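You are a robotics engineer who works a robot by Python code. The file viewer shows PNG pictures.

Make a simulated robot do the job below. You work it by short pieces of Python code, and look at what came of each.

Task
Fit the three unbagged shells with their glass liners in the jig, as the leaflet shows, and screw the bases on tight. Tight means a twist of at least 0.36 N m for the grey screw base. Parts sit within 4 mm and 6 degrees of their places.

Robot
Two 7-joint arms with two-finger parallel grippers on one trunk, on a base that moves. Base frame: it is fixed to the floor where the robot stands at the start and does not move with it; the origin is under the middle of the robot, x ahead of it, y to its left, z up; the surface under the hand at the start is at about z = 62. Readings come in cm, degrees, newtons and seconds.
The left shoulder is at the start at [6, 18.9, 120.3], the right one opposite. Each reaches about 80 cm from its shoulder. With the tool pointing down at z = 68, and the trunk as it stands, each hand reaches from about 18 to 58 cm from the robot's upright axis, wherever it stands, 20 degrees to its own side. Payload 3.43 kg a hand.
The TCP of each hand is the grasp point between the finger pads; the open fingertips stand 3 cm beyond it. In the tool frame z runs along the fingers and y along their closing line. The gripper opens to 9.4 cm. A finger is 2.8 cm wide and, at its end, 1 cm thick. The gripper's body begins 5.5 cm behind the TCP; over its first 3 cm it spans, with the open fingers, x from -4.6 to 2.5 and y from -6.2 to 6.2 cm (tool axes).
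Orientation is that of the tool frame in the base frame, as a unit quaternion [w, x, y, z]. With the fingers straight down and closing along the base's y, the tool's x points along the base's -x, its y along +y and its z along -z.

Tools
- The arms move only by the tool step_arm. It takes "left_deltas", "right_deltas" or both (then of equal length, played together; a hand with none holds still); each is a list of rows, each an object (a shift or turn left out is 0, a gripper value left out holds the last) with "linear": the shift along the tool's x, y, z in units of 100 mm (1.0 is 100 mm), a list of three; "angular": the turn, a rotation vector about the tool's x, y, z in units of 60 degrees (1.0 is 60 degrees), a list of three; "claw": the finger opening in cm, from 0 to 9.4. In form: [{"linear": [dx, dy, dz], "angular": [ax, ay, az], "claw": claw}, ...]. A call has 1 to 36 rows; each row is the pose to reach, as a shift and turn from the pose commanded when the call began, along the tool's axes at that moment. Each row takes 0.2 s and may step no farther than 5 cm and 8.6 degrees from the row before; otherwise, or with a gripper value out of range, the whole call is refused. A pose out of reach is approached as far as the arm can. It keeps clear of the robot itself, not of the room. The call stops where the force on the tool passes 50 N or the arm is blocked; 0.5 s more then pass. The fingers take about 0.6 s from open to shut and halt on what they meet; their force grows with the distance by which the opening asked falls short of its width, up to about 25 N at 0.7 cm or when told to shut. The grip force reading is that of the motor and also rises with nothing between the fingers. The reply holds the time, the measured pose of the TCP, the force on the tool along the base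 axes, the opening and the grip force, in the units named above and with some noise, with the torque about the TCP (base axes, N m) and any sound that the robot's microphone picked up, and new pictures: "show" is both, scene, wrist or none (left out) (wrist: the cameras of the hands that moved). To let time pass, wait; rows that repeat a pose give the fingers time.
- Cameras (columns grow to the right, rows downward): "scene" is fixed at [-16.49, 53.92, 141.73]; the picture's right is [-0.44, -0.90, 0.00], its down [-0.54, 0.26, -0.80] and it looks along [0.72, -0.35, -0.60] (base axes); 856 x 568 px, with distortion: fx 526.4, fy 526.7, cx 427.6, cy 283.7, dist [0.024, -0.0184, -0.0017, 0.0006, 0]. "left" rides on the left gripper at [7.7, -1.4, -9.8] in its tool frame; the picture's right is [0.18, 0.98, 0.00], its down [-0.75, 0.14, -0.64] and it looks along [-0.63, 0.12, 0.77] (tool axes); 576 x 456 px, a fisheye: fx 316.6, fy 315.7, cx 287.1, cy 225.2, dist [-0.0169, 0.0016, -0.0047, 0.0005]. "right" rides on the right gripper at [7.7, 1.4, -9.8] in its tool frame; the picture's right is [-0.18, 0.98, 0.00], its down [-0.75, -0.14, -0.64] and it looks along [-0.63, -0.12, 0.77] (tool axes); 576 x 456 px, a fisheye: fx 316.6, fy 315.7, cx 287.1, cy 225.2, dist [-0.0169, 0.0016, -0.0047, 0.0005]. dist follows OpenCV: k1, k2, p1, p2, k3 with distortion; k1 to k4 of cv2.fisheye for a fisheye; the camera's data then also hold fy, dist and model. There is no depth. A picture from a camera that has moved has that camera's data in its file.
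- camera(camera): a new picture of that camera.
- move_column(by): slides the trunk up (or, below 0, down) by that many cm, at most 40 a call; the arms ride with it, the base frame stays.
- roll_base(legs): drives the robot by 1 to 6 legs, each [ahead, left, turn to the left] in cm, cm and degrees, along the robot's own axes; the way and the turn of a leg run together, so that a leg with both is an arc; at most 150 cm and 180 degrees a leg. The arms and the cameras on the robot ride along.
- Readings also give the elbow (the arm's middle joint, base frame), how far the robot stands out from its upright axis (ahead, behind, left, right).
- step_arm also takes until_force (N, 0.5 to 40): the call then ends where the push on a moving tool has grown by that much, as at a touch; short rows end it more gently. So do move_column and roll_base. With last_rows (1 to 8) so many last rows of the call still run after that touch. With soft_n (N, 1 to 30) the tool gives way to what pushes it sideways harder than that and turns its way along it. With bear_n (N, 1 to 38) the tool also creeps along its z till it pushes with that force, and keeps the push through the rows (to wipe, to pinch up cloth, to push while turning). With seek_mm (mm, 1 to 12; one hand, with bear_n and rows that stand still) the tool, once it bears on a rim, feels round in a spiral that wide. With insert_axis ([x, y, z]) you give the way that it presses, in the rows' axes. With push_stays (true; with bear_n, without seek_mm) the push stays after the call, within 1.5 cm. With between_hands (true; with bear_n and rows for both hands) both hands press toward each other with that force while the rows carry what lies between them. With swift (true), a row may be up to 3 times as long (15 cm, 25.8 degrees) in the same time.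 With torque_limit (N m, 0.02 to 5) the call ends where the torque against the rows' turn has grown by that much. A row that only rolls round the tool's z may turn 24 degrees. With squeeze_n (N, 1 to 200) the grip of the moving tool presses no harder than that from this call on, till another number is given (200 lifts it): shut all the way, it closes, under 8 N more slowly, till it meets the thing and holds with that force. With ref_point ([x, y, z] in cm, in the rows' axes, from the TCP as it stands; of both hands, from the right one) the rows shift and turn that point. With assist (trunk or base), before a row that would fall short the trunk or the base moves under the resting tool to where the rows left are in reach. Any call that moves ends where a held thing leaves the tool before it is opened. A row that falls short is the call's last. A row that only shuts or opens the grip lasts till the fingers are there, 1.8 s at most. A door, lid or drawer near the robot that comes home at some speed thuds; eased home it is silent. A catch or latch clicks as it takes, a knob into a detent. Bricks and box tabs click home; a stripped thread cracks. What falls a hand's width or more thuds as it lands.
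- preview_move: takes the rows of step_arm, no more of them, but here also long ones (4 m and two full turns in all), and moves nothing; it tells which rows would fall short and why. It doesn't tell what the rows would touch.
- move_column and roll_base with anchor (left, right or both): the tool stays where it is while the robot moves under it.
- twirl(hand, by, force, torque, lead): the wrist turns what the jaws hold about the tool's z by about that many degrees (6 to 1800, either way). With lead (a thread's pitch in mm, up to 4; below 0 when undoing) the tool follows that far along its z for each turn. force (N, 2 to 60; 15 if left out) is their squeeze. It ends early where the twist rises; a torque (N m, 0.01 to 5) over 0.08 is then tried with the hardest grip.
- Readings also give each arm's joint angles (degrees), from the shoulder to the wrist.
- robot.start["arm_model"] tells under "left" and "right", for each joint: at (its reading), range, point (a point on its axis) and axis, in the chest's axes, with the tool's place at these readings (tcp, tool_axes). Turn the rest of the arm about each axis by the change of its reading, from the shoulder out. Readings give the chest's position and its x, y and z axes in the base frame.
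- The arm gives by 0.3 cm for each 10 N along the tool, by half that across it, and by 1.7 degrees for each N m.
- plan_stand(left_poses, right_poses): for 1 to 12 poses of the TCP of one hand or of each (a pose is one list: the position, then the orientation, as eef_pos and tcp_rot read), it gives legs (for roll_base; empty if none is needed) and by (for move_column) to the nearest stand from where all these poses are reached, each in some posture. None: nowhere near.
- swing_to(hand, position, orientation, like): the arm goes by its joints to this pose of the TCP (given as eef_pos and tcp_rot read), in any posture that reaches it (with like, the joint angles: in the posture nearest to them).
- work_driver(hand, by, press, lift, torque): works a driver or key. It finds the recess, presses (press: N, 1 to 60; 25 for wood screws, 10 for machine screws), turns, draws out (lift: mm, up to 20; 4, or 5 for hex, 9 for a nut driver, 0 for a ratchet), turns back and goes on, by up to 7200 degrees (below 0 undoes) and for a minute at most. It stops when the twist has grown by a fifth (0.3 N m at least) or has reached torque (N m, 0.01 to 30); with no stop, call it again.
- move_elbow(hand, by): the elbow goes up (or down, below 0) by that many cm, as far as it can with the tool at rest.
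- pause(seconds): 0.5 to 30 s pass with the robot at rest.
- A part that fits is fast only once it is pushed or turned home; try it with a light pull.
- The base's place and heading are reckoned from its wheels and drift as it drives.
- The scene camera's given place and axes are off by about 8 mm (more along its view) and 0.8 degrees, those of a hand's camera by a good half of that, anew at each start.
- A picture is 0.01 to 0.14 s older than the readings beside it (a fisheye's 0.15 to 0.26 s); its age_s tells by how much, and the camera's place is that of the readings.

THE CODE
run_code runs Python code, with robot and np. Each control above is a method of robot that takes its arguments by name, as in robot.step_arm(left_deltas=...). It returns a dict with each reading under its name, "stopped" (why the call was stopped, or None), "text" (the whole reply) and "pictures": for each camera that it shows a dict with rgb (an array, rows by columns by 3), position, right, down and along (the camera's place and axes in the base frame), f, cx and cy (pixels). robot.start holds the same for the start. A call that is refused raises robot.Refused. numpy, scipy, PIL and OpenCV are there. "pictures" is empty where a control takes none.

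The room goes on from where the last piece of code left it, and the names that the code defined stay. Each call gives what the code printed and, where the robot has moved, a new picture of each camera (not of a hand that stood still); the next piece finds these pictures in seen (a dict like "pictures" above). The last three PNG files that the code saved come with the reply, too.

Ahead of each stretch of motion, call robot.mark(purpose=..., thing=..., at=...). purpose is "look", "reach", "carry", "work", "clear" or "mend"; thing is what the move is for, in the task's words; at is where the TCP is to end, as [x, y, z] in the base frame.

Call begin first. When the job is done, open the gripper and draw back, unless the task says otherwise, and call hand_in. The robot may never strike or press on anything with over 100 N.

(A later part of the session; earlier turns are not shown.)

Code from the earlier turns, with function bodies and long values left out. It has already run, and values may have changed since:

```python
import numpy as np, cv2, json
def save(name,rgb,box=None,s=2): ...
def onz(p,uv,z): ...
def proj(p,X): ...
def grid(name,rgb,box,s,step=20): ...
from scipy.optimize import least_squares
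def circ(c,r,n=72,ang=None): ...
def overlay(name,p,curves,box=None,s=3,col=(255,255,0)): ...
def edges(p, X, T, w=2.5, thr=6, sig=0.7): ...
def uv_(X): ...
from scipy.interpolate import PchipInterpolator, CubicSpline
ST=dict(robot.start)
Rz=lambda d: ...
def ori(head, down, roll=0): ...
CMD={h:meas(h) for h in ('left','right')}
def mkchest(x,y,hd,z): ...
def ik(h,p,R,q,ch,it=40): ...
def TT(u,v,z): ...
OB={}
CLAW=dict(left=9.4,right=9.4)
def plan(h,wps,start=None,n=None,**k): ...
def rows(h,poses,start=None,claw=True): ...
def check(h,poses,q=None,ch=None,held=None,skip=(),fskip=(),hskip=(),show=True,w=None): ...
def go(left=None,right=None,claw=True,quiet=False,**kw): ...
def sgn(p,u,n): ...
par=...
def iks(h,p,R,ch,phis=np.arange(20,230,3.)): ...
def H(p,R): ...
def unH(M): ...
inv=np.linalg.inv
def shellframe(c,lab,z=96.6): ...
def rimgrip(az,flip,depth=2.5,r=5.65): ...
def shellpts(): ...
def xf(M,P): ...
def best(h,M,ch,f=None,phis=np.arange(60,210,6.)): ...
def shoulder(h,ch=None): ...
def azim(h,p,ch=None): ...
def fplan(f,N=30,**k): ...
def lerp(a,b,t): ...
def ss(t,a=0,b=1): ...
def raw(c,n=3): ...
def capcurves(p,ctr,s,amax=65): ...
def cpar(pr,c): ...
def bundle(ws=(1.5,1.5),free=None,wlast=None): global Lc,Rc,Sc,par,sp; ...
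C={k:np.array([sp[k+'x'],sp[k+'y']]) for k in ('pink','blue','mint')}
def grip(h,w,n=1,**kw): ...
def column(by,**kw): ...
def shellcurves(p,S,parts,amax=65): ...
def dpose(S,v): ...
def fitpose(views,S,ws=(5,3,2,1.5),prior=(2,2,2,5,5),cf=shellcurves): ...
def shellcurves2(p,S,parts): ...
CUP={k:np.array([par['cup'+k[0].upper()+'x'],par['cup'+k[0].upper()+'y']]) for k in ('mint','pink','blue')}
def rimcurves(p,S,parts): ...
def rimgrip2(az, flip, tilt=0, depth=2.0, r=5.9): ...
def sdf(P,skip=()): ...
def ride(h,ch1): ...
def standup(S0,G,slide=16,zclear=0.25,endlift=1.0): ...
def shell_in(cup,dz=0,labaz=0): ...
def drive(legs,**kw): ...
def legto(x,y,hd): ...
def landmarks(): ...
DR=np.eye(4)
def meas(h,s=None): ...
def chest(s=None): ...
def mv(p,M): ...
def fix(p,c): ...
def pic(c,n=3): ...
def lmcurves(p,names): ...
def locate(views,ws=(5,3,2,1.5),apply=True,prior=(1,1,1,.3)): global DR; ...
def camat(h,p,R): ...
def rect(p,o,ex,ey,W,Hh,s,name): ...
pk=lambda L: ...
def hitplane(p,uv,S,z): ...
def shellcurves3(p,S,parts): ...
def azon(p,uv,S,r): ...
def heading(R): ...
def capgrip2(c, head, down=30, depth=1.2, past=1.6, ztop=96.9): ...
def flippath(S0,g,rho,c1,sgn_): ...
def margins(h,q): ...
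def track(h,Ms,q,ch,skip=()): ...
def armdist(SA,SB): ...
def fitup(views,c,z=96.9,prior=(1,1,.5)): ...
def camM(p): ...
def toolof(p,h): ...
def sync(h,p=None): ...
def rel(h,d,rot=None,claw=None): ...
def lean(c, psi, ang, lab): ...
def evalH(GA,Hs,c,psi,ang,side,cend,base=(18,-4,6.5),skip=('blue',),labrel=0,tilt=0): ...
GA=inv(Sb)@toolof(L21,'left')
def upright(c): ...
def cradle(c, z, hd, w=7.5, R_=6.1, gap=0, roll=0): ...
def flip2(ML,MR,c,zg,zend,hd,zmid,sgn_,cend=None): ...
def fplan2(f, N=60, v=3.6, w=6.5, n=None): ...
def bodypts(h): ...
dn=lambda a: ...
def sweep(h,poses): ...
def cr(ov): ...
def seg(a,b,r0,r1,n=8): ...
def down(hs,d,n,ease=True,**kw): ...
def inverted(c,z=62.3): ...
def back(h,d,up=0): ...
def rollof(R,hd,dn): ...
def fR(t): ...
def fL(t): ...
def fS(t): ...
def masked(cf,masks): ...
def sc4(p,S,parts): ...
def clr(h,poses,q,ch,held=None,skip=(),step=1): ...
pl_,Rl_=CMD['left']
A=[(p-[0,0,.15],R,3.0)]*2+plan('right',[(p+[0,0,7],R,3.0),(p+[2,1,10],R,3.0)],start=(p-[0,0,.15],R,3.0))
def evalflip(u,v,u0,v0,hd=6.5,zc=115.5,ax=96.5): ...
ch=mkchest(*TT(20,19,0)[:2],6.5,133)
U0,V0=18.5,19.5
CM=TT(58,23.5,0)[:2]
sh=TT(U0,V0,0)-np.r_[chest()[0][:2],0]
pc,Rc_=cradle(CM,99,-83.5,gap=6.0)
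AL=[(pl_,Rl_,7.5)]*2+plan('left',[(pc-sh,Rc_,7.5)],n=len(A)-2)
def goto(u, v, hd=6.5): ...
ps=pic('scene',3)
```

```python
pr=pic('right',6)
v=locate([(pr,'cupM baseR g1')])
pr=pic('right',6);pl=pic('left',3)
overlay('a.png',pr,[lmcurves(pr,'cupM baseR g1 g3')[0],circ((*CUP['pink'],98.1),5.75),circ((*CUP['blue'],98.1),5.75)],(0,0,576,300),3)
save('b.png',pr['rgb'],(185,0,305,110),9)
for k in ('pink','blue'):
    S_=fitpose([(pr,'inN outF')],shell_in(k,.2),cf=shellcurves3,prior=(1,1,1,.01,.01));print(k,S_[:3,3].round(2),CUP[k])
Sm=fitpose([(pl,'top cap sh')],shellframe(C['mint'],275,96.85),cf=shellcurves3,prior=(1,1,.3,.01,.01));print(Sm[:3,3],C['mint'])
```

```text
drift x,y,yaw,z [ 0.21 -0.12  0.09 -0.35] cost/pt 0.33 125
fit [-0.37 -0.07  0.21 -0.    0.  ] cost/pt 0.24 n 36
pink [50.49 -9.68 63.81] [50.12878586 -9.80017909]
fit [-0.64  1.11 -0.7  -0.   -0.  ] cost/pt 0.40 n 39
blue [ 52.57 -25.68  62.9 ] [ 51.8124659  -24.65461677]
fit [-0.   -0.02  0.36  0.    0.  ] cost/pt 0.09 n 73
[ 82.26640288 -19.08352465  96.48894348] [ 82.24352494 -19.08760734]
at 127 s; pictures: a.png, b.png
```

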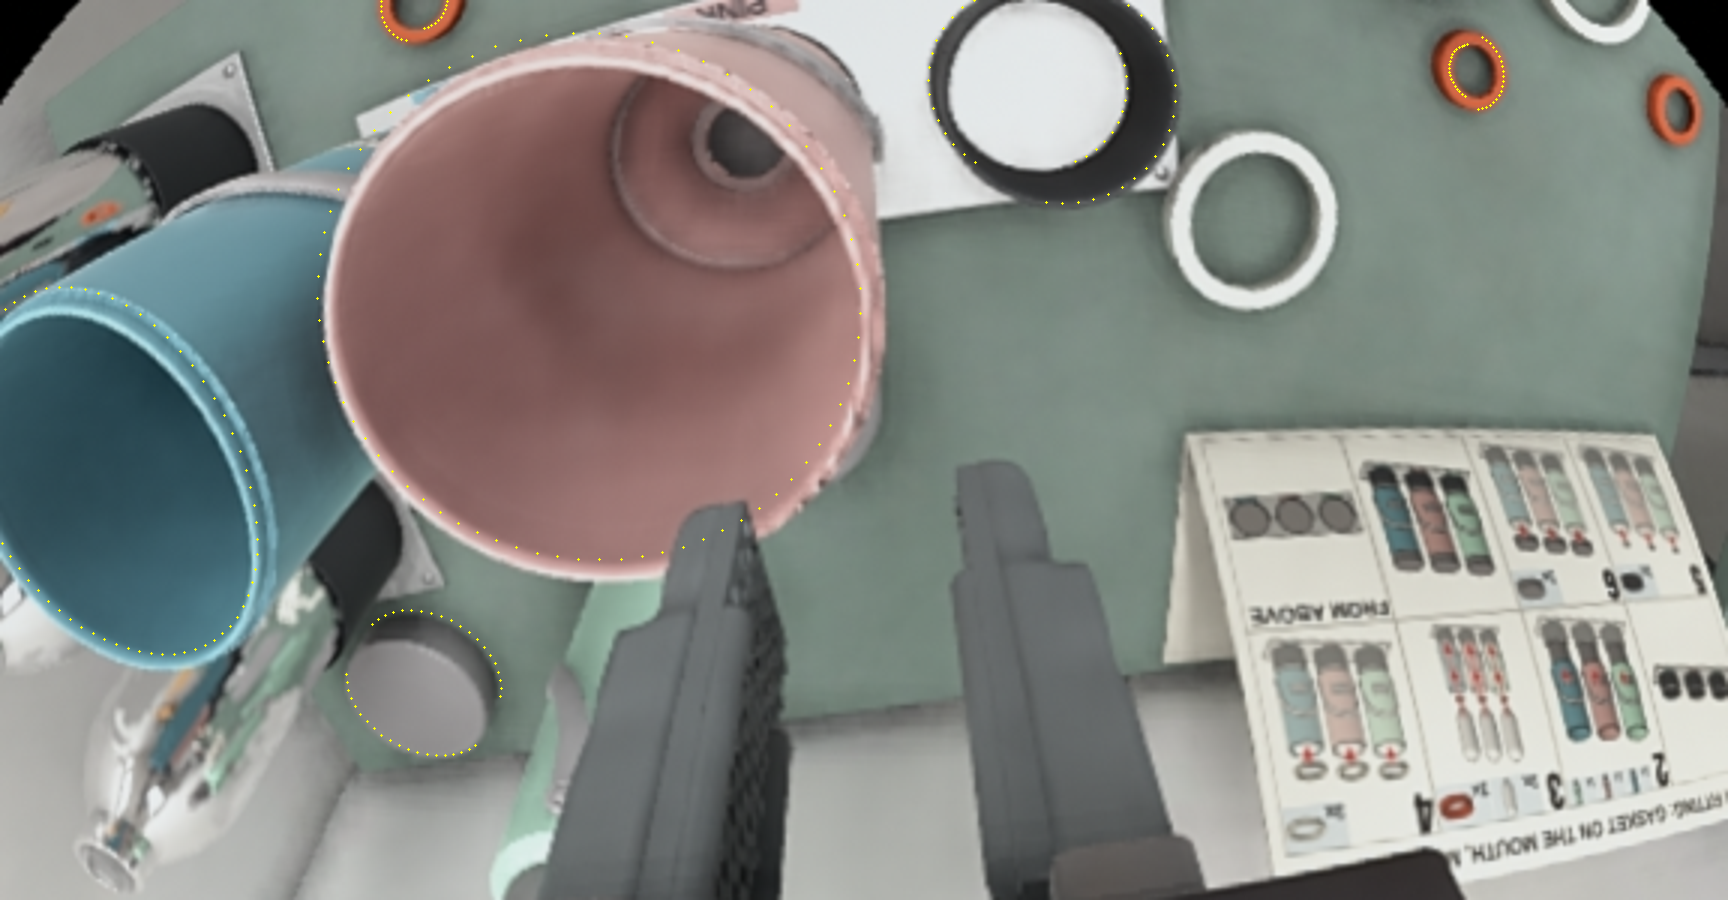

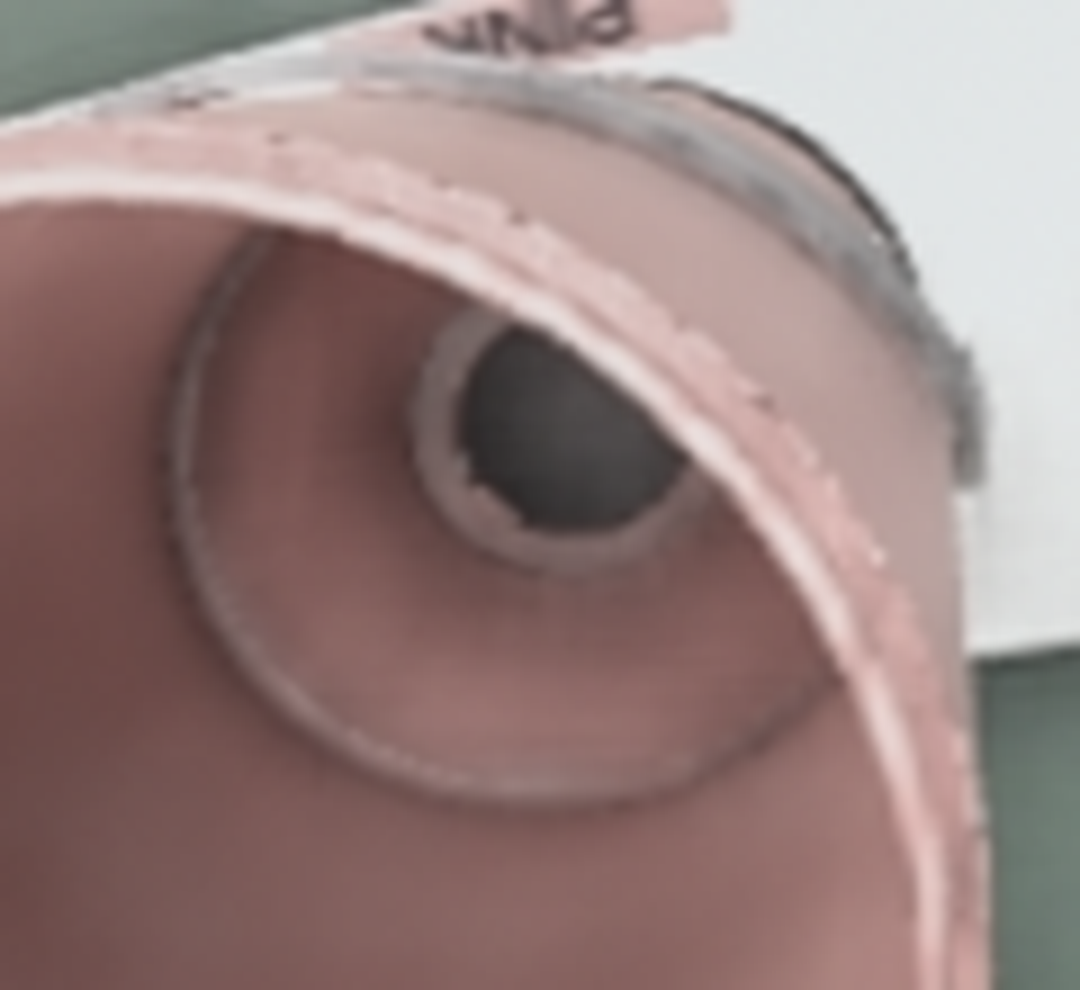

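```python
sync('right',pr);sync('left',pl)
HD=-10;f_=Rz(HD)[:,0];Rg=ori(HD,20);pg=np.r_[C['mint'],96.8+.72]-f_*2.85;pre=pg-f_*4.8
pa,Ra=CMD['right'];W0=pa-Ra[:,2]*20.5;W1=pre-Rg[:,2]*20.5;az0=azim('right',W0);r0=rollof(Ra,az0,90);print(az0,r0,azim('right',W1))
def fR(t):
    W=lerp(W0,W1,ss(t,0,.9))+np.array([2.5,0,0])*np.sin(np.pi*ss(t,.2,1));W[2]=lerp(W0[2],W1[2],ss(t,.12,1));az=azim('right',W)
    Rn=ori(lerp(az,HD,ss(t,.35,.9)),90-70*ss(t,0,.85),r0*(1-ss(t,0,.7)))
    return W+Rn[:,2]*20.5,Rn,float(lerp(3,9.4,ss(t,0,.5)))
A=fplan(fR,N=60,v=3.6,w=6.5)
check('right',A);pv=robot.preview_move(right_deltas=rows('right',A))['text'];print(pv)
for a in A[::2]: print(a[0].round(1),a[1][:,2].round(2))
```

```text
-15.078040256746347 -21.87186226643451 -29.70664594470306
right n 15 ikerr 0.02 qend [ 36.  58.  66.  37. -23. -53.   7.] qmin [ 22.   5.  64.  37. -23. -53. -21.] qmax [36. 58. 71. 91.  2. 18.  8.] 
    [(('fing', 'mint'), (1.4, 13)), (('arm', 'pinkJ'), (2.1, 14)), (('arm', 'blueJ'), (3.3, 14)), (('body', 'pinkJ'), (3.6, 10)), (('body', 'blueJ'), (4.5, 14))]
every row is in reach
[ 53.6  -4.6 106.3] [ 0.03 -0.01 -1.  ]
[ 56.9  -6.7 106. ] [ 0.18 -0.06 -0.98]
[ 61.2  -9.5 104.9] [ 0.35 -0.12 -0.93]
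[ 65.7 -12.5 104. ] [ 0.5  -0.19 -0.84]
[ 70.2 -15.3 103.2] [ 0.66 -0.25 -0.71]
[ 73.9 -17.3 102.4] [ 0.8  -0.26 -0.55]
[ 75.6 -18.  100.7] [ 0.91 -0.2  -0.37]
[ 74.7 -17.8  97.5] [ 0.93 -0.16 -0.34]
at 127 s; pictures: scene
```

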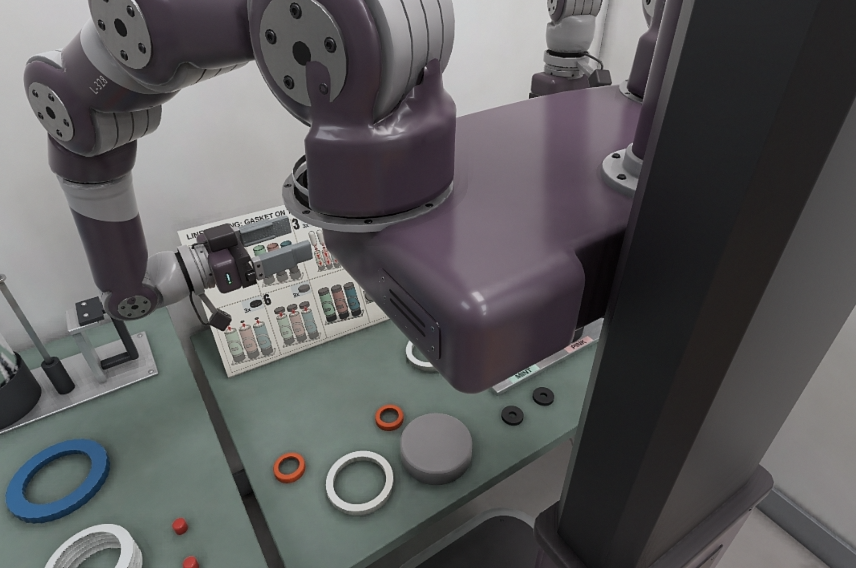

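```python
A=[(p,R,3.0 if i<1 else 9.4) for i,(p,R,c) in enumerate(A)]
r=go(right=A)
pr=pic('right',4);pl=pic('left',3)
Sm=fitpose([(pr,'top sh cap'),(pl,'top sh cap')],shellframe(C['mint'],275,96.7),ws=(6,4,2,1.5),cf=shellcurves3,prior=(1,1,.5,.01,.01));print(Sm[:3,3],(inv(toolof(pr,'right'))@Sm)[:3,3])
Sm1=fitpose([(pr,'top sh cap')],Sm,cf=shellcurves3,prior=(1,1,.5,.01,.01));print(Sm1[:3,3],(inv(toolof(pr,'right'))@Sm1)[:3,3])
print('blue grip was',inv(GA)[:3,3])
overlay('a.png',pr,[shellcurves3(pr,Sm1,'top sh cap')[0]],(110,0,470,300),3.5)
```

```text
t 132.0 stopped: None
  right [74.82, -17.66, 97.28] F [0.5, -0.1, -0.3] T [0.03, 0.01, 0.01] w 9.39 g 0.1 q [36.1, 90.2, 0.6, 87.5, -19.9, -68.6, 0.8]
  | right joints allow a turn about the tool's z of: [170.0, -170.0]
fit [-0.35  0.03 -0.16 -0.    0.  ] cost/pt 0.39 n 117
[ 82.18772805 -18.74107523  96.86025108] [-2.15473964  0.22124353  7.33112152]
fit [-0.    0.01 -0.   -0.    0.  ] cost/pt 0.11 n 67
[ 82.18104579 -18.73991105  96.86414184] [-2.1560751   0.2212404   7.32341681]
blue grip was [-0.37073136  0.04178454  2.80728685]
at 132 s; pictures: scene, right, left, a.png
```

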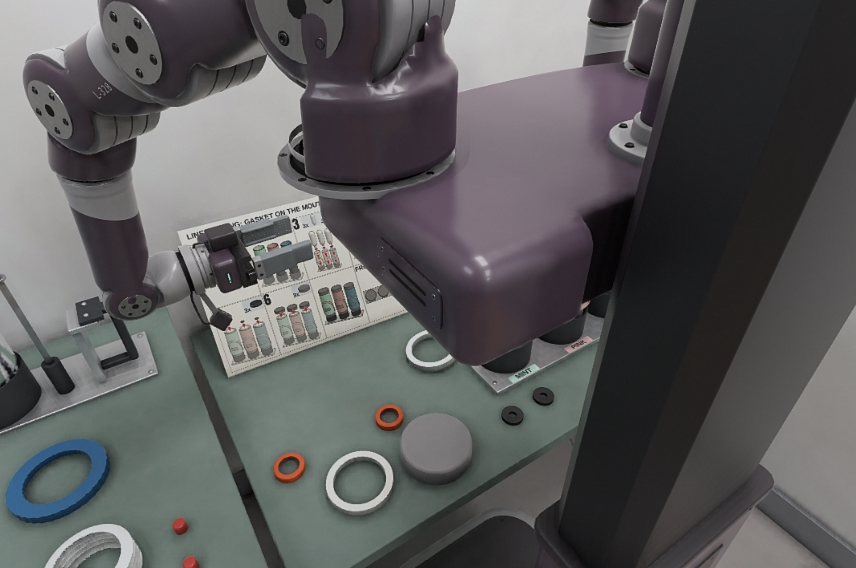

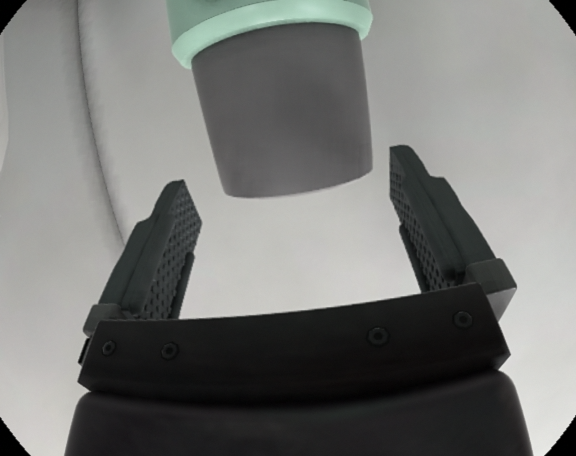

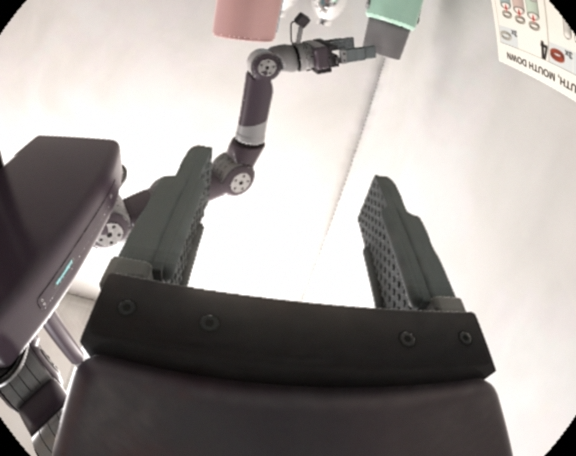

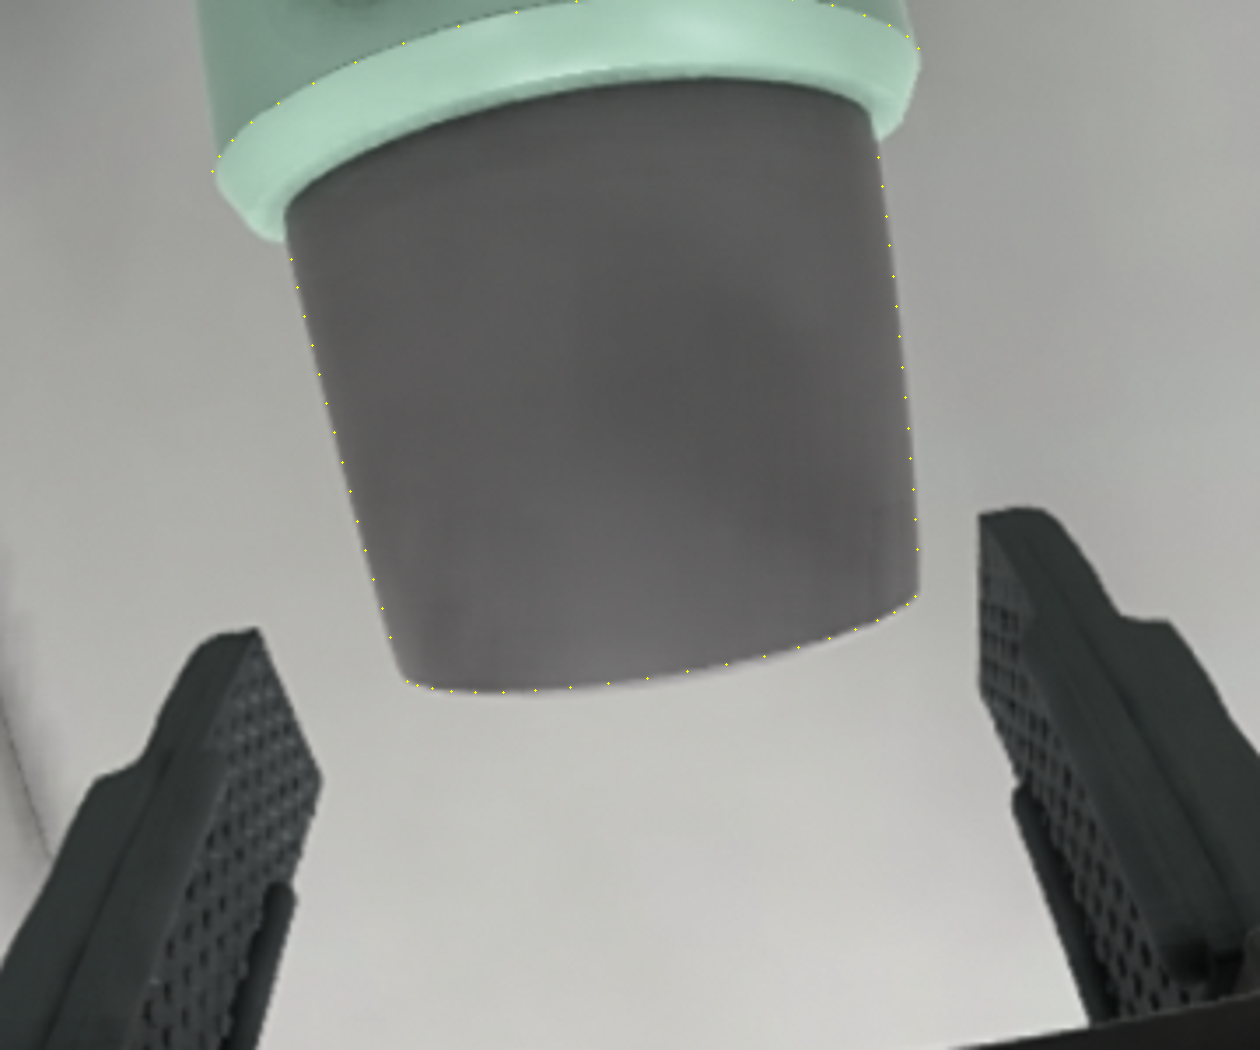

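```python
sync('right',pr)
d=(inv(toolof(pr,'right'))@Sm1)[:3,3]-[-0.37,0,2.7]
p,R=CMD['right'];pe=p+R@d
A=[(lerp(p,pe,s)+R[:,1]*d[1]*(min(1,s*2)-s),R,9.4) for s in (.2,.45,.68,.84,.94,1,1)]
r=go(right=A)
pr1=pic('right',3)
Sx=fitpose([(pr1,'top cap')],Sm1,cf=shellcurves3,prior=(1,1,.5,1,1));t=(inv(toolof(pr1,'right'))@Sx)[:3,3];print(t)
if abs(t[2]-2.75)<.35 and abs(t[1])<.25:
    r=grip('right',0,2)
    pr=pic('right',3);Sx=fitpose([(pr,'top cap')],Sm1,cf=shellcurves3,prior=(1,1,.5,1,1));print((inv(toolof(pr,'right'))@Sx)[:3,3])
```

```text
t 134.0 stopped: None
  right [79.75, -18.49, 97.51] F [-0.3, -0.8, 0.6] T [-0.04, 0.01, -0.01] w 9.4 g 0.4 q [33.6, 93.9, -3.1, 77.2, -18.9, -58.7, 4.2]
  | right joints allow a turn about the tool's z of: [160.0, -170.0]
fit [-0.05 -0.06 -0.15  0.02 -0.09] cost/pt 0.26 n 49
[-0.43697491  0.0293157   2.60303914]
t 134.8 stopped: None
  right [79.75, -18.44, 97.53] F [-0.4, -0.3, 0.3] T [0.02, 0.0, -0.03] w 9.27 g 25.0 q [33.5, 93.8, -3.0, 77.2, -18.6, -58.7, 4.1]
  | right joints allow a turn about the tool's z of: [160.0, -170.0]
fit [-0.11 -0.04 -0.11  0.24  0.11] cost/pt 0.30 n 50
[-0.38050558  0.04400146  2.59587265]
at 135 s; pictures: scene, right, left
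```

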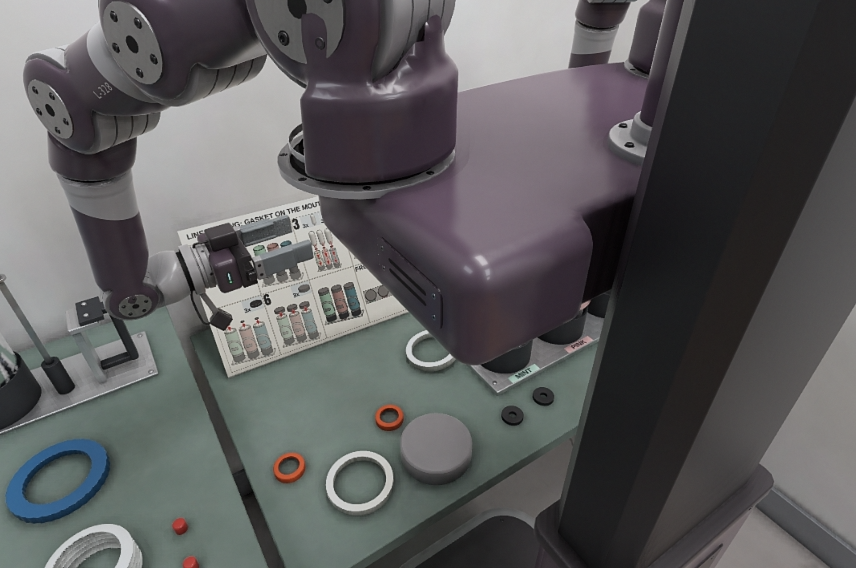

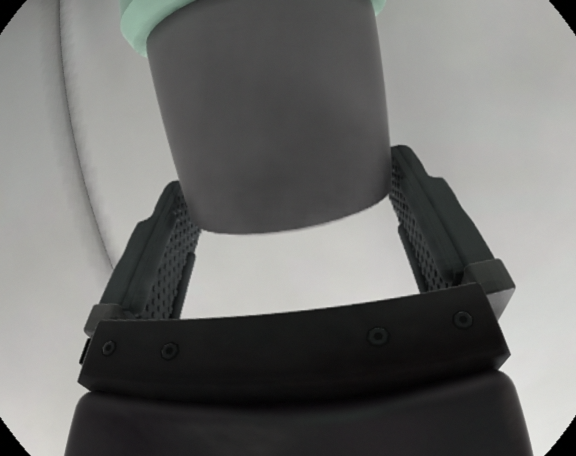

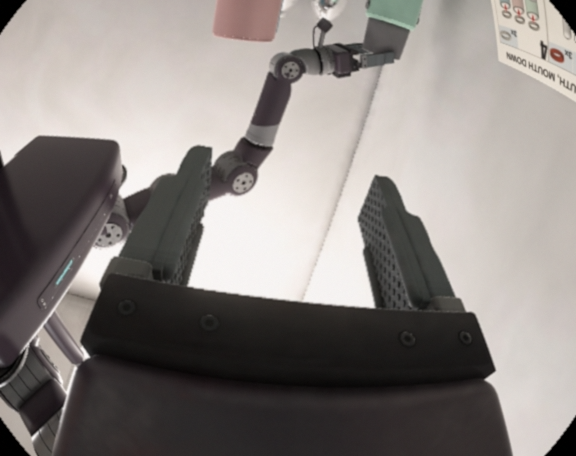

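```python
sync('right',pr)
Sm=shellframe(Sx[:2,3],275,Sx[2,3]);GA=inv(Sm)@H(*CMD['right']);c0=Sm[:2,3].copy();print(c0,CM)
pts=np.array([c0,[80.5,-6],[71,3],[62,10.5],[57.5,20],CM]);dd=np.r_[0,np.cumsum(np.linalg.norm(np.diff(pts,axis=0),axis=1))];cs=CubicSpline(dd/dd[-1],pts)
def fS(t): return H(np.r_[cs(ss(t,.03,1))-c0,2.6*ss(t,0,.12)-1.7*ss(t,.86,1)],np.eye(3))@Sm
n=36;tt=np.arange(1,n+1)/n
A=[(*unH(fS(t)@GA),0) for t in tt]
print(np.linalg.norm(np.diff([a[0] for a in A],axis=0),axis=1).round(1))
held=xf(inv(GA),np.vstack([shellpts(),circ((0,0,23),6.9,ang=np.radians(np.arange(-90,91,10)))]))
OB['ringM']=[(56,17.5,5.6,62,63.8)]
check('right',A,held=held,skip=('mint',),w=9.3);check('right',A[4:-2],held=held,skip=('mint','table'),w=9.3)
print(robot.preview_move(right_deltas=rows('right',A))['text']);print(armdist(sweep('left',[(*CMD['left'],7.5)]*len(A)),sweep('right',[(a[0],a[1],9.4) for a in A])))
```

```text
[ 82.21470055 -18.62842774] [54.96689211 29.91472501]
[0.8 1.  0.9 1.  1.2 1.4 1.5 1.7 1.8 1.9 2.  2.1 2.3 2.4 2.5 2.6 2.6 2.6
 2.5 2.4 2.4 2.3 2.3 2.2 2.2 2.  1.9 1.7 1.5 1.3 1.1 1.  0.8 0.6 0.2]
right n 36 ikerr 0.02 qend [-66.  86.   5.  97.  81. -71.   8.] qmin [-66.  81.  -3.  77. -18. -95.   0.] qmax [ 33.  93.  17. 114.  81. -58.  25.] 
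    [(('held', 'table'), (0.2, 0)), (('held', 'ringM'), (0.5, 33)), (('held', 'baseM'), (1.3, 15)), (('held', 'cupM'), (2.4, 22)), (('held', 'leaflet'), (3.4, 20))]
right n 30 ikerr 0.02 qend [-66.  84.   5.  99.  80. -71.   9.] qmin [-66.  80.  -2.  83. -14. -95.   0.] qmax [ 30.  88.  17. 114.  80. -60.  25.] 
    [(('held', 'ringM'), (0.5, 29)), (('held', 'baseM'), (1.3, 11)), (('held', 'cupM'), (2.4, 18)), (('held', 'leaflet'), (3.4, 16)), (('held', 'wallB'), (4.2, 3))]
right hand would fall short: row 32, 33, 34, 35, 36 (row 32: the arm would meet the robot's body; short by 1.0 cm and 0.0 degrees; the last pose is in reach with the trunk moved by -25.0 cm; with assist the robot looks for a place from which the rows are in reach)
1.1504833268625445
at 135 s; pictures: scene
```

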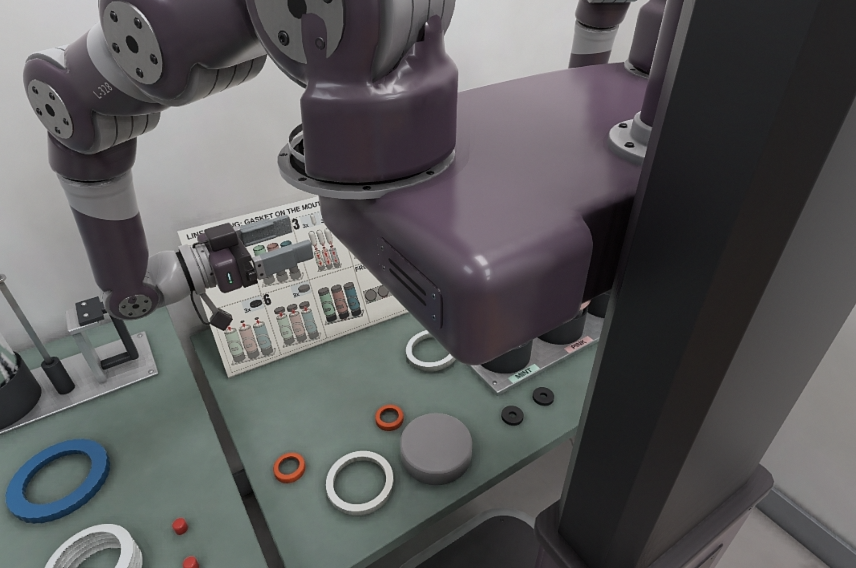

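```python
def fitring(views,c,zt=None,ws=(6,4,2,1.5),curves=None):
    c=np.array(c,float)
    def cv(p,c):
        par['rXx'],par['rXy']=c[:2];X,T=lmcurves(p,'rX');return X,T
    cv=curves or cv
    for w in ws:
        ob=[]
        for p in views:
            u,n,ok=edges(p,*cv(p,c),w);ob.append((u,n,ok,sgn(p,u,n)))
        def res(c):
            r=[]
            for p,(u,n,ok,sg_) in zip(views,ob):
                e=(((proj(p,cv(p,c)[0])-u)*n).sum(1)-par['eb']*sg_)[ok];r.append(np.sign(e)*np.sqrt(np.log1p((e/0.7)**2)))
            return np.concatenate(r)
        s=least_squares(res,c);c=s.x
    print('ring',c.round(2),'cost %.2f'%(2*s.cost/len(s.fun)),len(s.fun));return c
ps=pic('scene',4);cM=fitring([ps],(56,17.5));print(uv_(cM))
par['ringMx'],par['ringMy']=cM;OB['ringM']=[(*cM,5.6,62,63.8)]
for uu in (60,61,62):
    CM=TT(uu,24.3,0)[:2]
    pts=np.array([c0,[80.6,-6],[71,3.6],[62.7,11],[59,20],CM]);dd=np.r_[0,np.cumsum(np.linalg.norm(np.diff(pts,axis=0),axis=1))];cs=CubicSpline(dd/dd[-1],pts)
    def fS(t): return H(np.r_[cs(ss(t,.03,1))-c0,2.6*ss(t,0,.12)-1.7*ss(t,.9,1)],np.eye(3))@Sm
    A=[(*unH(fS(t)@GA),0) for t in tt]
    print(uu,robot.preview_move(right_deltas=rows('right',A+[][:0]))['text'][:160])
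    check('right',A[4:],held=held,skip=('mint','table'),w=9.3)
    print(armdist(sweep('left',[(*CMD['left'],7.5)]*len(A)),sweep('right',[(a[0],a[1],9.4) for a in A])))
print(uv_(CMD['left'][0]))
```

```text
ring [56.26 17.74] cost 0.48 52
[57.9 11.3]
60 every row is in reach
right n 32 ikerr 0.02 qend [-64.  86.   3.  94.  79. -71.   4.] qmin [-64.  80.  -2.  83. -14. -94.   0.] qmax [ 30.  88.  16. 113.  79. -60.  23.] 
    [(('held', 'ringM'), (1.3, 27)), (('held', 'baseM'), (1.7, 11)), (('held', 'leaflet'), (2.7, 16)), (('held', 'cupM'), (3.4, 18)), (('held', 'wallB'), (4.2, 3))]
0.7101162135007995
61 every row is in reach
right n 32 ikerr 0.02 qend [-62.  87.   3.  93.  78. -71.   3.] qmin [-62.  80.  -2.  83. -14. -94.   0.] qmax [ 30.  88.  16. 113.  78. -60.  23.] 
    [(('held', 'ringM'), (1.3, 27)), (('held', 'baseM'), (1.7, 11)), (('held', 'leaflet'), (2.7, 16)), (('held', 'cupM'), (3.4, 18)), (('held', 'wallB'), (4.2, 3))]
0.3457869057169951
62 every row is in reach
right n 32 ikerr 0.01 qend [-61.  87.   3.  93.  77. -70.   2.] qmin [-61.  80.  -2.  83. -14. -94.   0.] qmax [ 30.  88.  16. 113.  77. -60.  23.] 
    [(('held', 'ringM'), (1.3, 27)), (('held', 'baseM'), (1.7, 11)), (('held', 'leaflet'), (2.7, 16)), (('held', 'cupM'), (3.4, 18)), (('held', 'wallB'), (4.2, 3))]
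0.1526156572158559
[58.2 37.6]
at 135 s; pictures: scene
```

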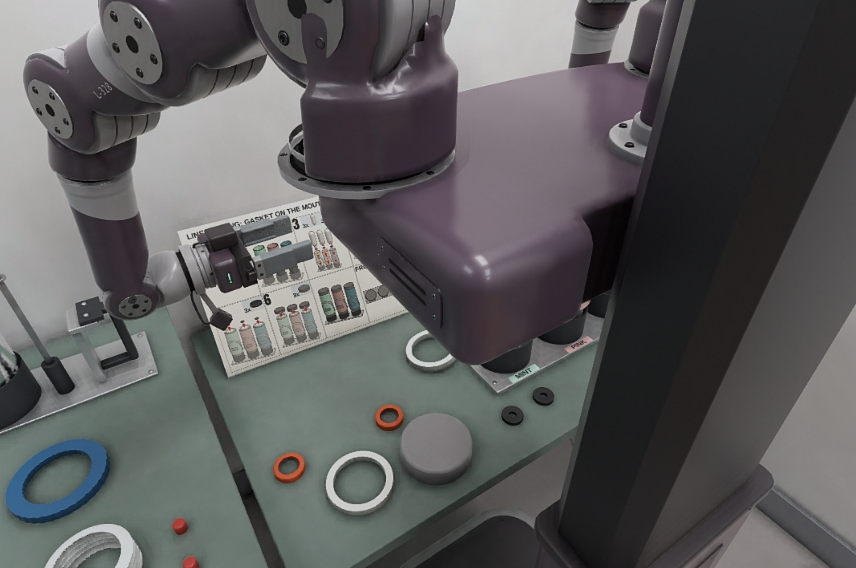

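```python
CM=TT(60.3,24.2,0)[:2]
pts=np.array([c0,[80.6,-6],[71,3.6],[62.7,11],[59,20],CM]);dd=np.r_[0,np.cumsum(np.linalg.norm(np.diff(pts,axis=0),axis=1))];cs=CubicSpline(dd/dd[-1],pts)
A=[(*unH(fS(t)@GA),0) for t in tt]
pc,Rc_=cradle(CM,99,-83.5,gap=8.0)
AL=[(*CMD['left'],7.5)]*20+plan('left',[(pc,Rc_,7.5)],n=8)
pv=robot.preview_move(right_deltas=rows('right',A),left_deltas=rows('left',AL+[AL[-1]]*8))['text'];print(pv)
if 'every row' in pv:
    robot.mark(purpose='carry',thing='mint shell',at=[float(x) for x in A[-1][0]-[0,0,.9]])
    r=go(right=A,left=AL)
    if not r['stopped']: r=down(('right',),1.6,6,ease=False,until_force=2.5)
```

```text
every row is in reach
t 137.9 stopped: stopped in row 14 (right hand): the held thing left the tool; the commanded pose is now the measured one
  left [53.64, 43.77, 98.92] F [0.5, 0.5, -0.1] T [-0.01, 0.01, -0.02] w 7.52 g 0.1 q [30.1, 102.7, 0.0, 66.0, -119.8, -95.9, 9.6]
  right [77.51, -5.09, 100.23] F [-0.4, -0.5, -0.1] T [0.01, -0.02, 0.04] w 0.01 g 18.0 q [14.9, 82.0, 5.7, 93.9, 1.8, -71.5, 0.1]
  | left joints allow a turn about the tool's z of: [180.0, -160.0]
  | right joints allow a turn about the tool's z of: [170.0, -170.0]
  | stopped in row 14 (right hand): the held thing left the tool; the commanded pose is now the measured one
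at 138 s; pictures: scene, right, left
```

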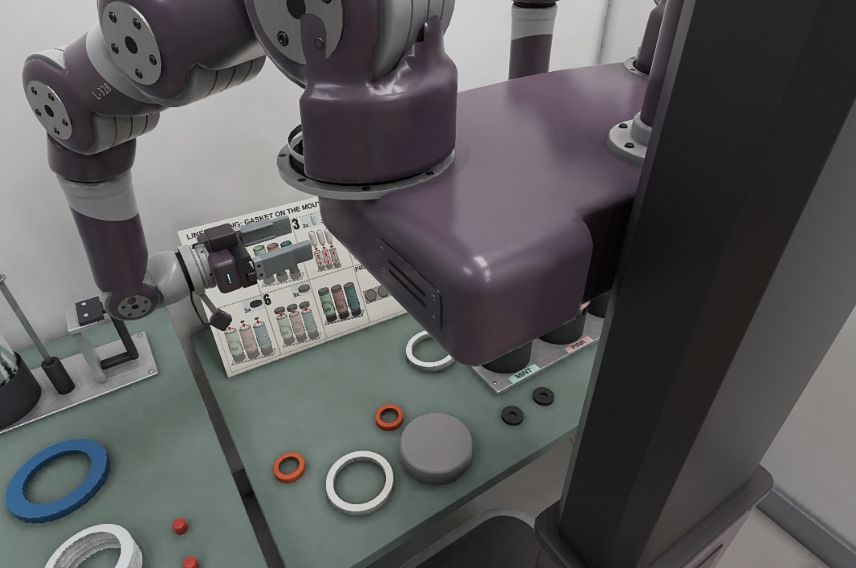

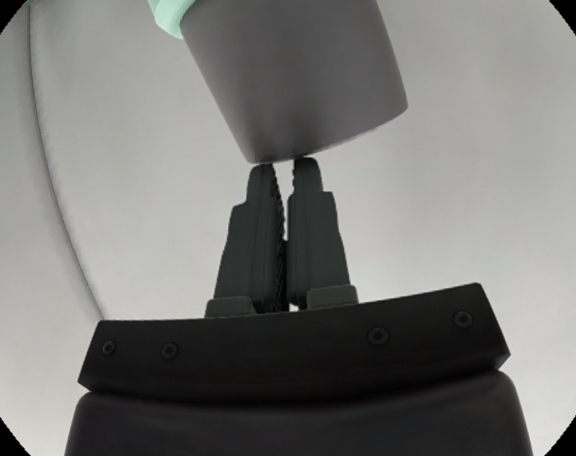

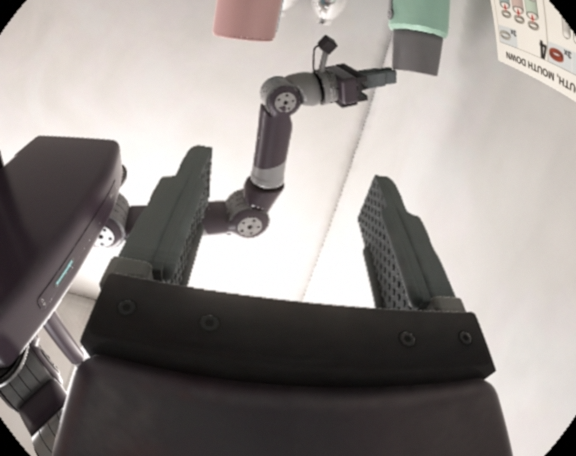

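```python
pr=pic('right',3);pl=pic('left',3);ps=pic('scene',3)
save('a.png',pr['rgb'],s=2);save('b.png',pl['rgb'],(200,0,576,200),4)
print(r['text'])
```

```text
clock: 137.9
left_eef_pos: [53.64, 43.77, 98.92]
left_tcp_rot: [0.528, 0.471, 0.526, -0.472]
left_wrist_force: [0.5, 0.5, -0.1]
left_torque: [-0.01, 0.01, -0.02]
left_width: 7.52
left_grasp_force: 0.1
left_joint angles: [30.1, 102.7, 0.0, 66.0, -119.8, -95.9, 9.6]
left_elbow: [44.21, 58.72, 124.38]
right_eef_pos: [77.51, -5.09, 100.23]
right_tcp_rot: [0.571, 0.073, 0.816, -0.051]
right_wrist_force: [-0.4, -0.5, -0.1]
right_torque: [0.01, -0.02, 0.04]
right_width: 0.01
right_grasp_force: 18.0
right_joint angles: [14.9, 82.0, 5.7, 93.9, 1.8, -71.5, 0.1]
right_elbow: [55.86, -0.9, 134.35]
left joints allow a turn about the tool's z of: [180.0, -160.0]
right joints allow a turn about the tool's z of: [170.0, -170.0]
trunk travel left (down, up): [-92.3, 6.7]
robot x, y, heading: [16.16, 21.25, 6.6]
stands out: [61.3, 26.2, 42.6, 36.7]
chest position: [16.36, 21.41, 135.04]
chest axes: [[0.9936, 0.1127, -0.0018], [-0.1127, 0.9936, 0.0003], [0.0019, -0.0001, 1.0]]
stopped in row 14 (right hand): the held thing left the tool; the commanded pose is now the measured one
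at 141 s; pictures: a.png, b.png
```

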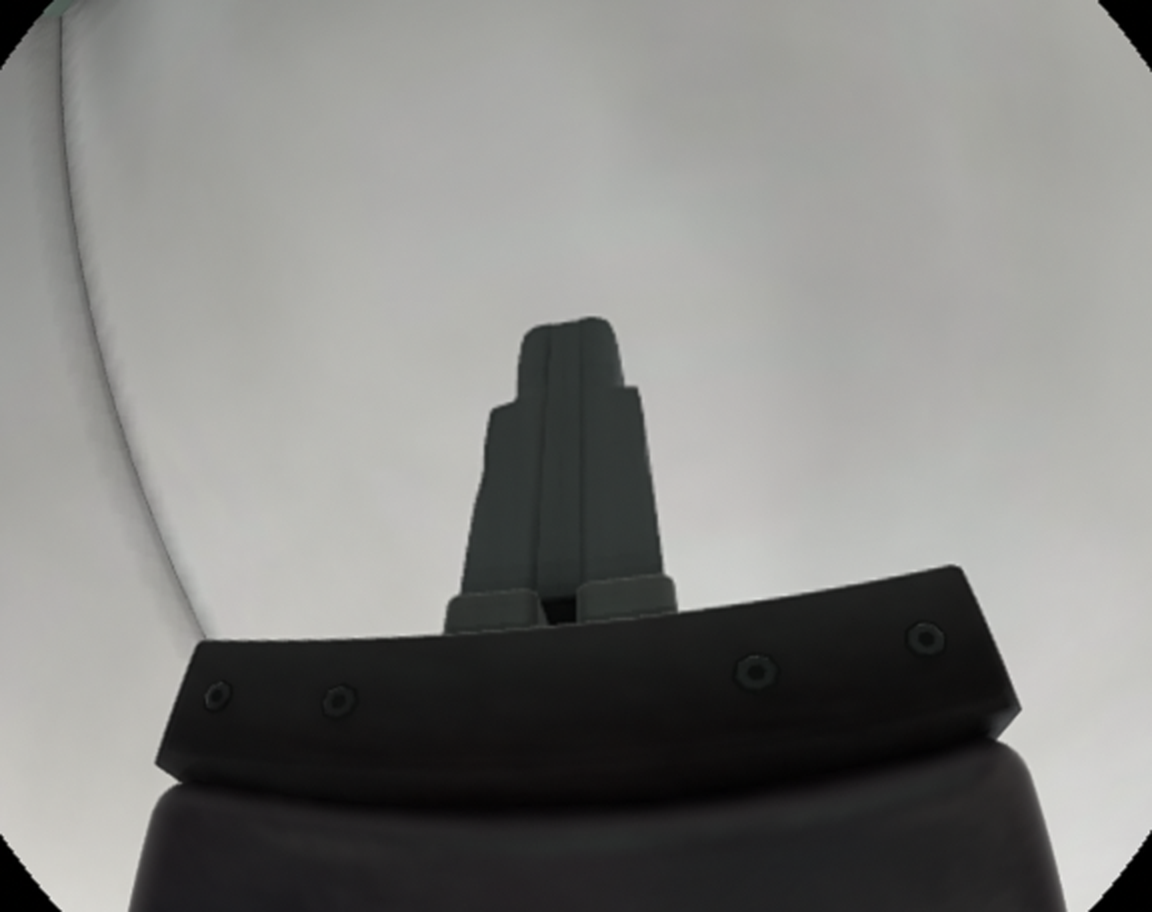

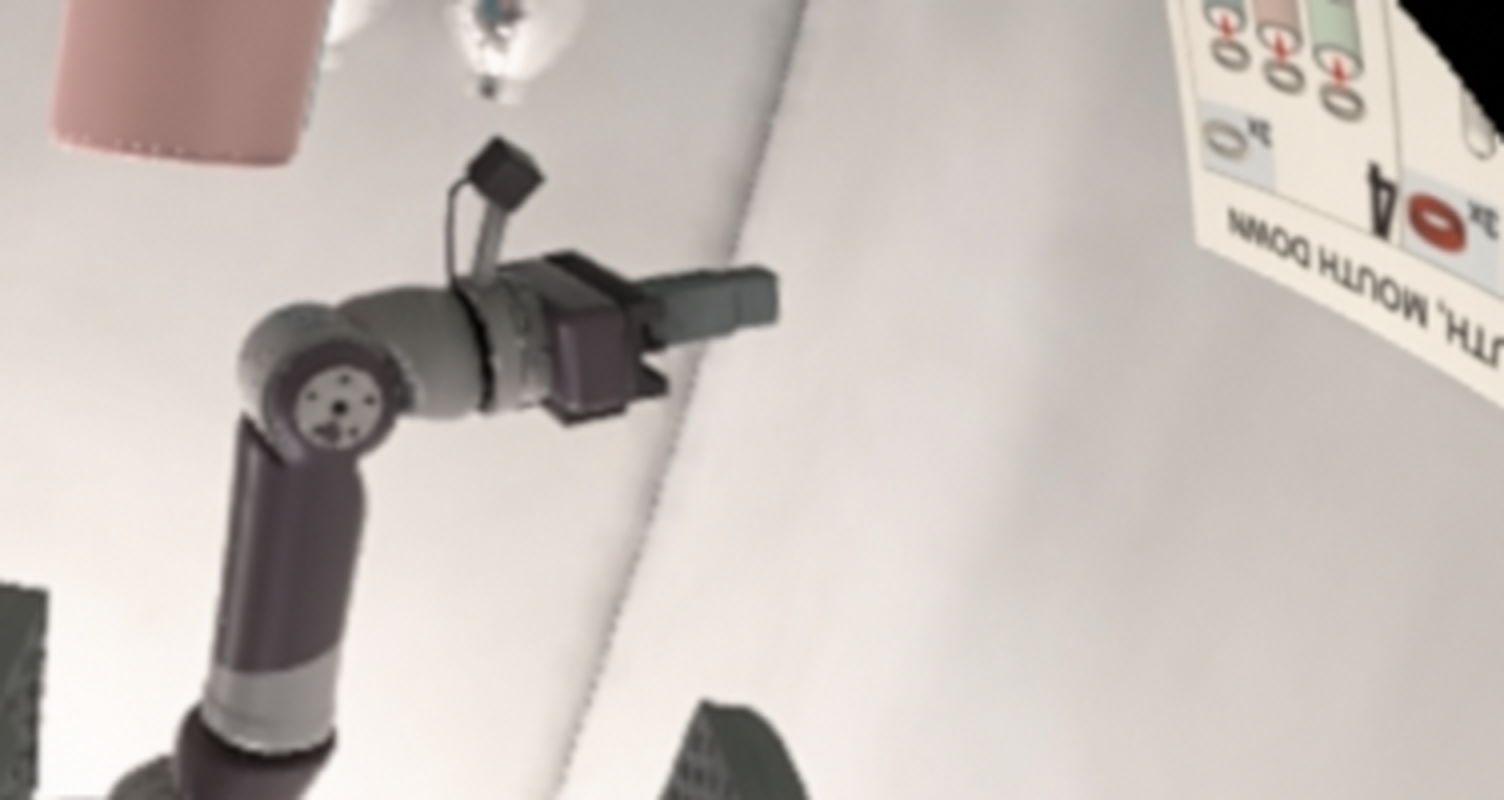

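```python
sync('right',pr);sync('left',pl);CLAW['right']=0.0
OB.pop('mint',None)
pa,Ra=CMD['right'];W=pa-Ra[:,2]*20.5;print(W,azim('right',W))
W1=W+[2,0,10];az=azim('right',W1)
def fR(t):
    Rn=ori(lerp(-10,az,t),lerp(20,75,t));return lerp(W,W1,ss(t,0,.8))+Rn[:,2]*20.5,Rn,float(3.5 if t>.1 else 0)
A=fplan(fR,N=30,v=3.6,w=7)
check('right',A);pv=robot.preview_move(right_deltas=rows('right',A))['text'];print(pv)
if 'every row' in pv:
    robot.mark(purpose='mend',thing='mint shell',at=[float(x) for x in A[-1][0]])
    r=go(right=A)
    pr=pic('right',4);save('a.png',pr['rgb'],s=2.5)
```

```text
[ 58.45646313  -1.4684764  107.29735432] -8.0433071989113
right n 10 ikerr 0.01 qend [ 14.  67.   1. 107.   0. -10.  -0.] qmin [ 14.  67.   1.  94.   0. -69.  -0.] qmax [ 15.  82.   5. 107.   2. -10.   0.] 
    [(('body', 'pinkJ'), (5.3, 3)), (('arm', 'pinkJ'), (6.5, 0)), (('fing', 'pinkJ'), (7.8, 9)), (('fing', 'wallB'), (12.4, 0)), (('body', 'blueJ'), (13.5, 9))]
every row is in reach
t 143.6 stopped: None
  right [65.85, -2.44, 97.51] F [-0.6, -0.6, 0.2] T [0.01, 0.01, 0.0] w 3.46 g 0.0 q [14.7, 66.1, 2.8, 106.3, -2.2, -10.4, 1.6]
  | right joints allow a turn about the tool's z of: [170.0, -170.0]
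at 144 s; pictures: scene, right, a.png
```

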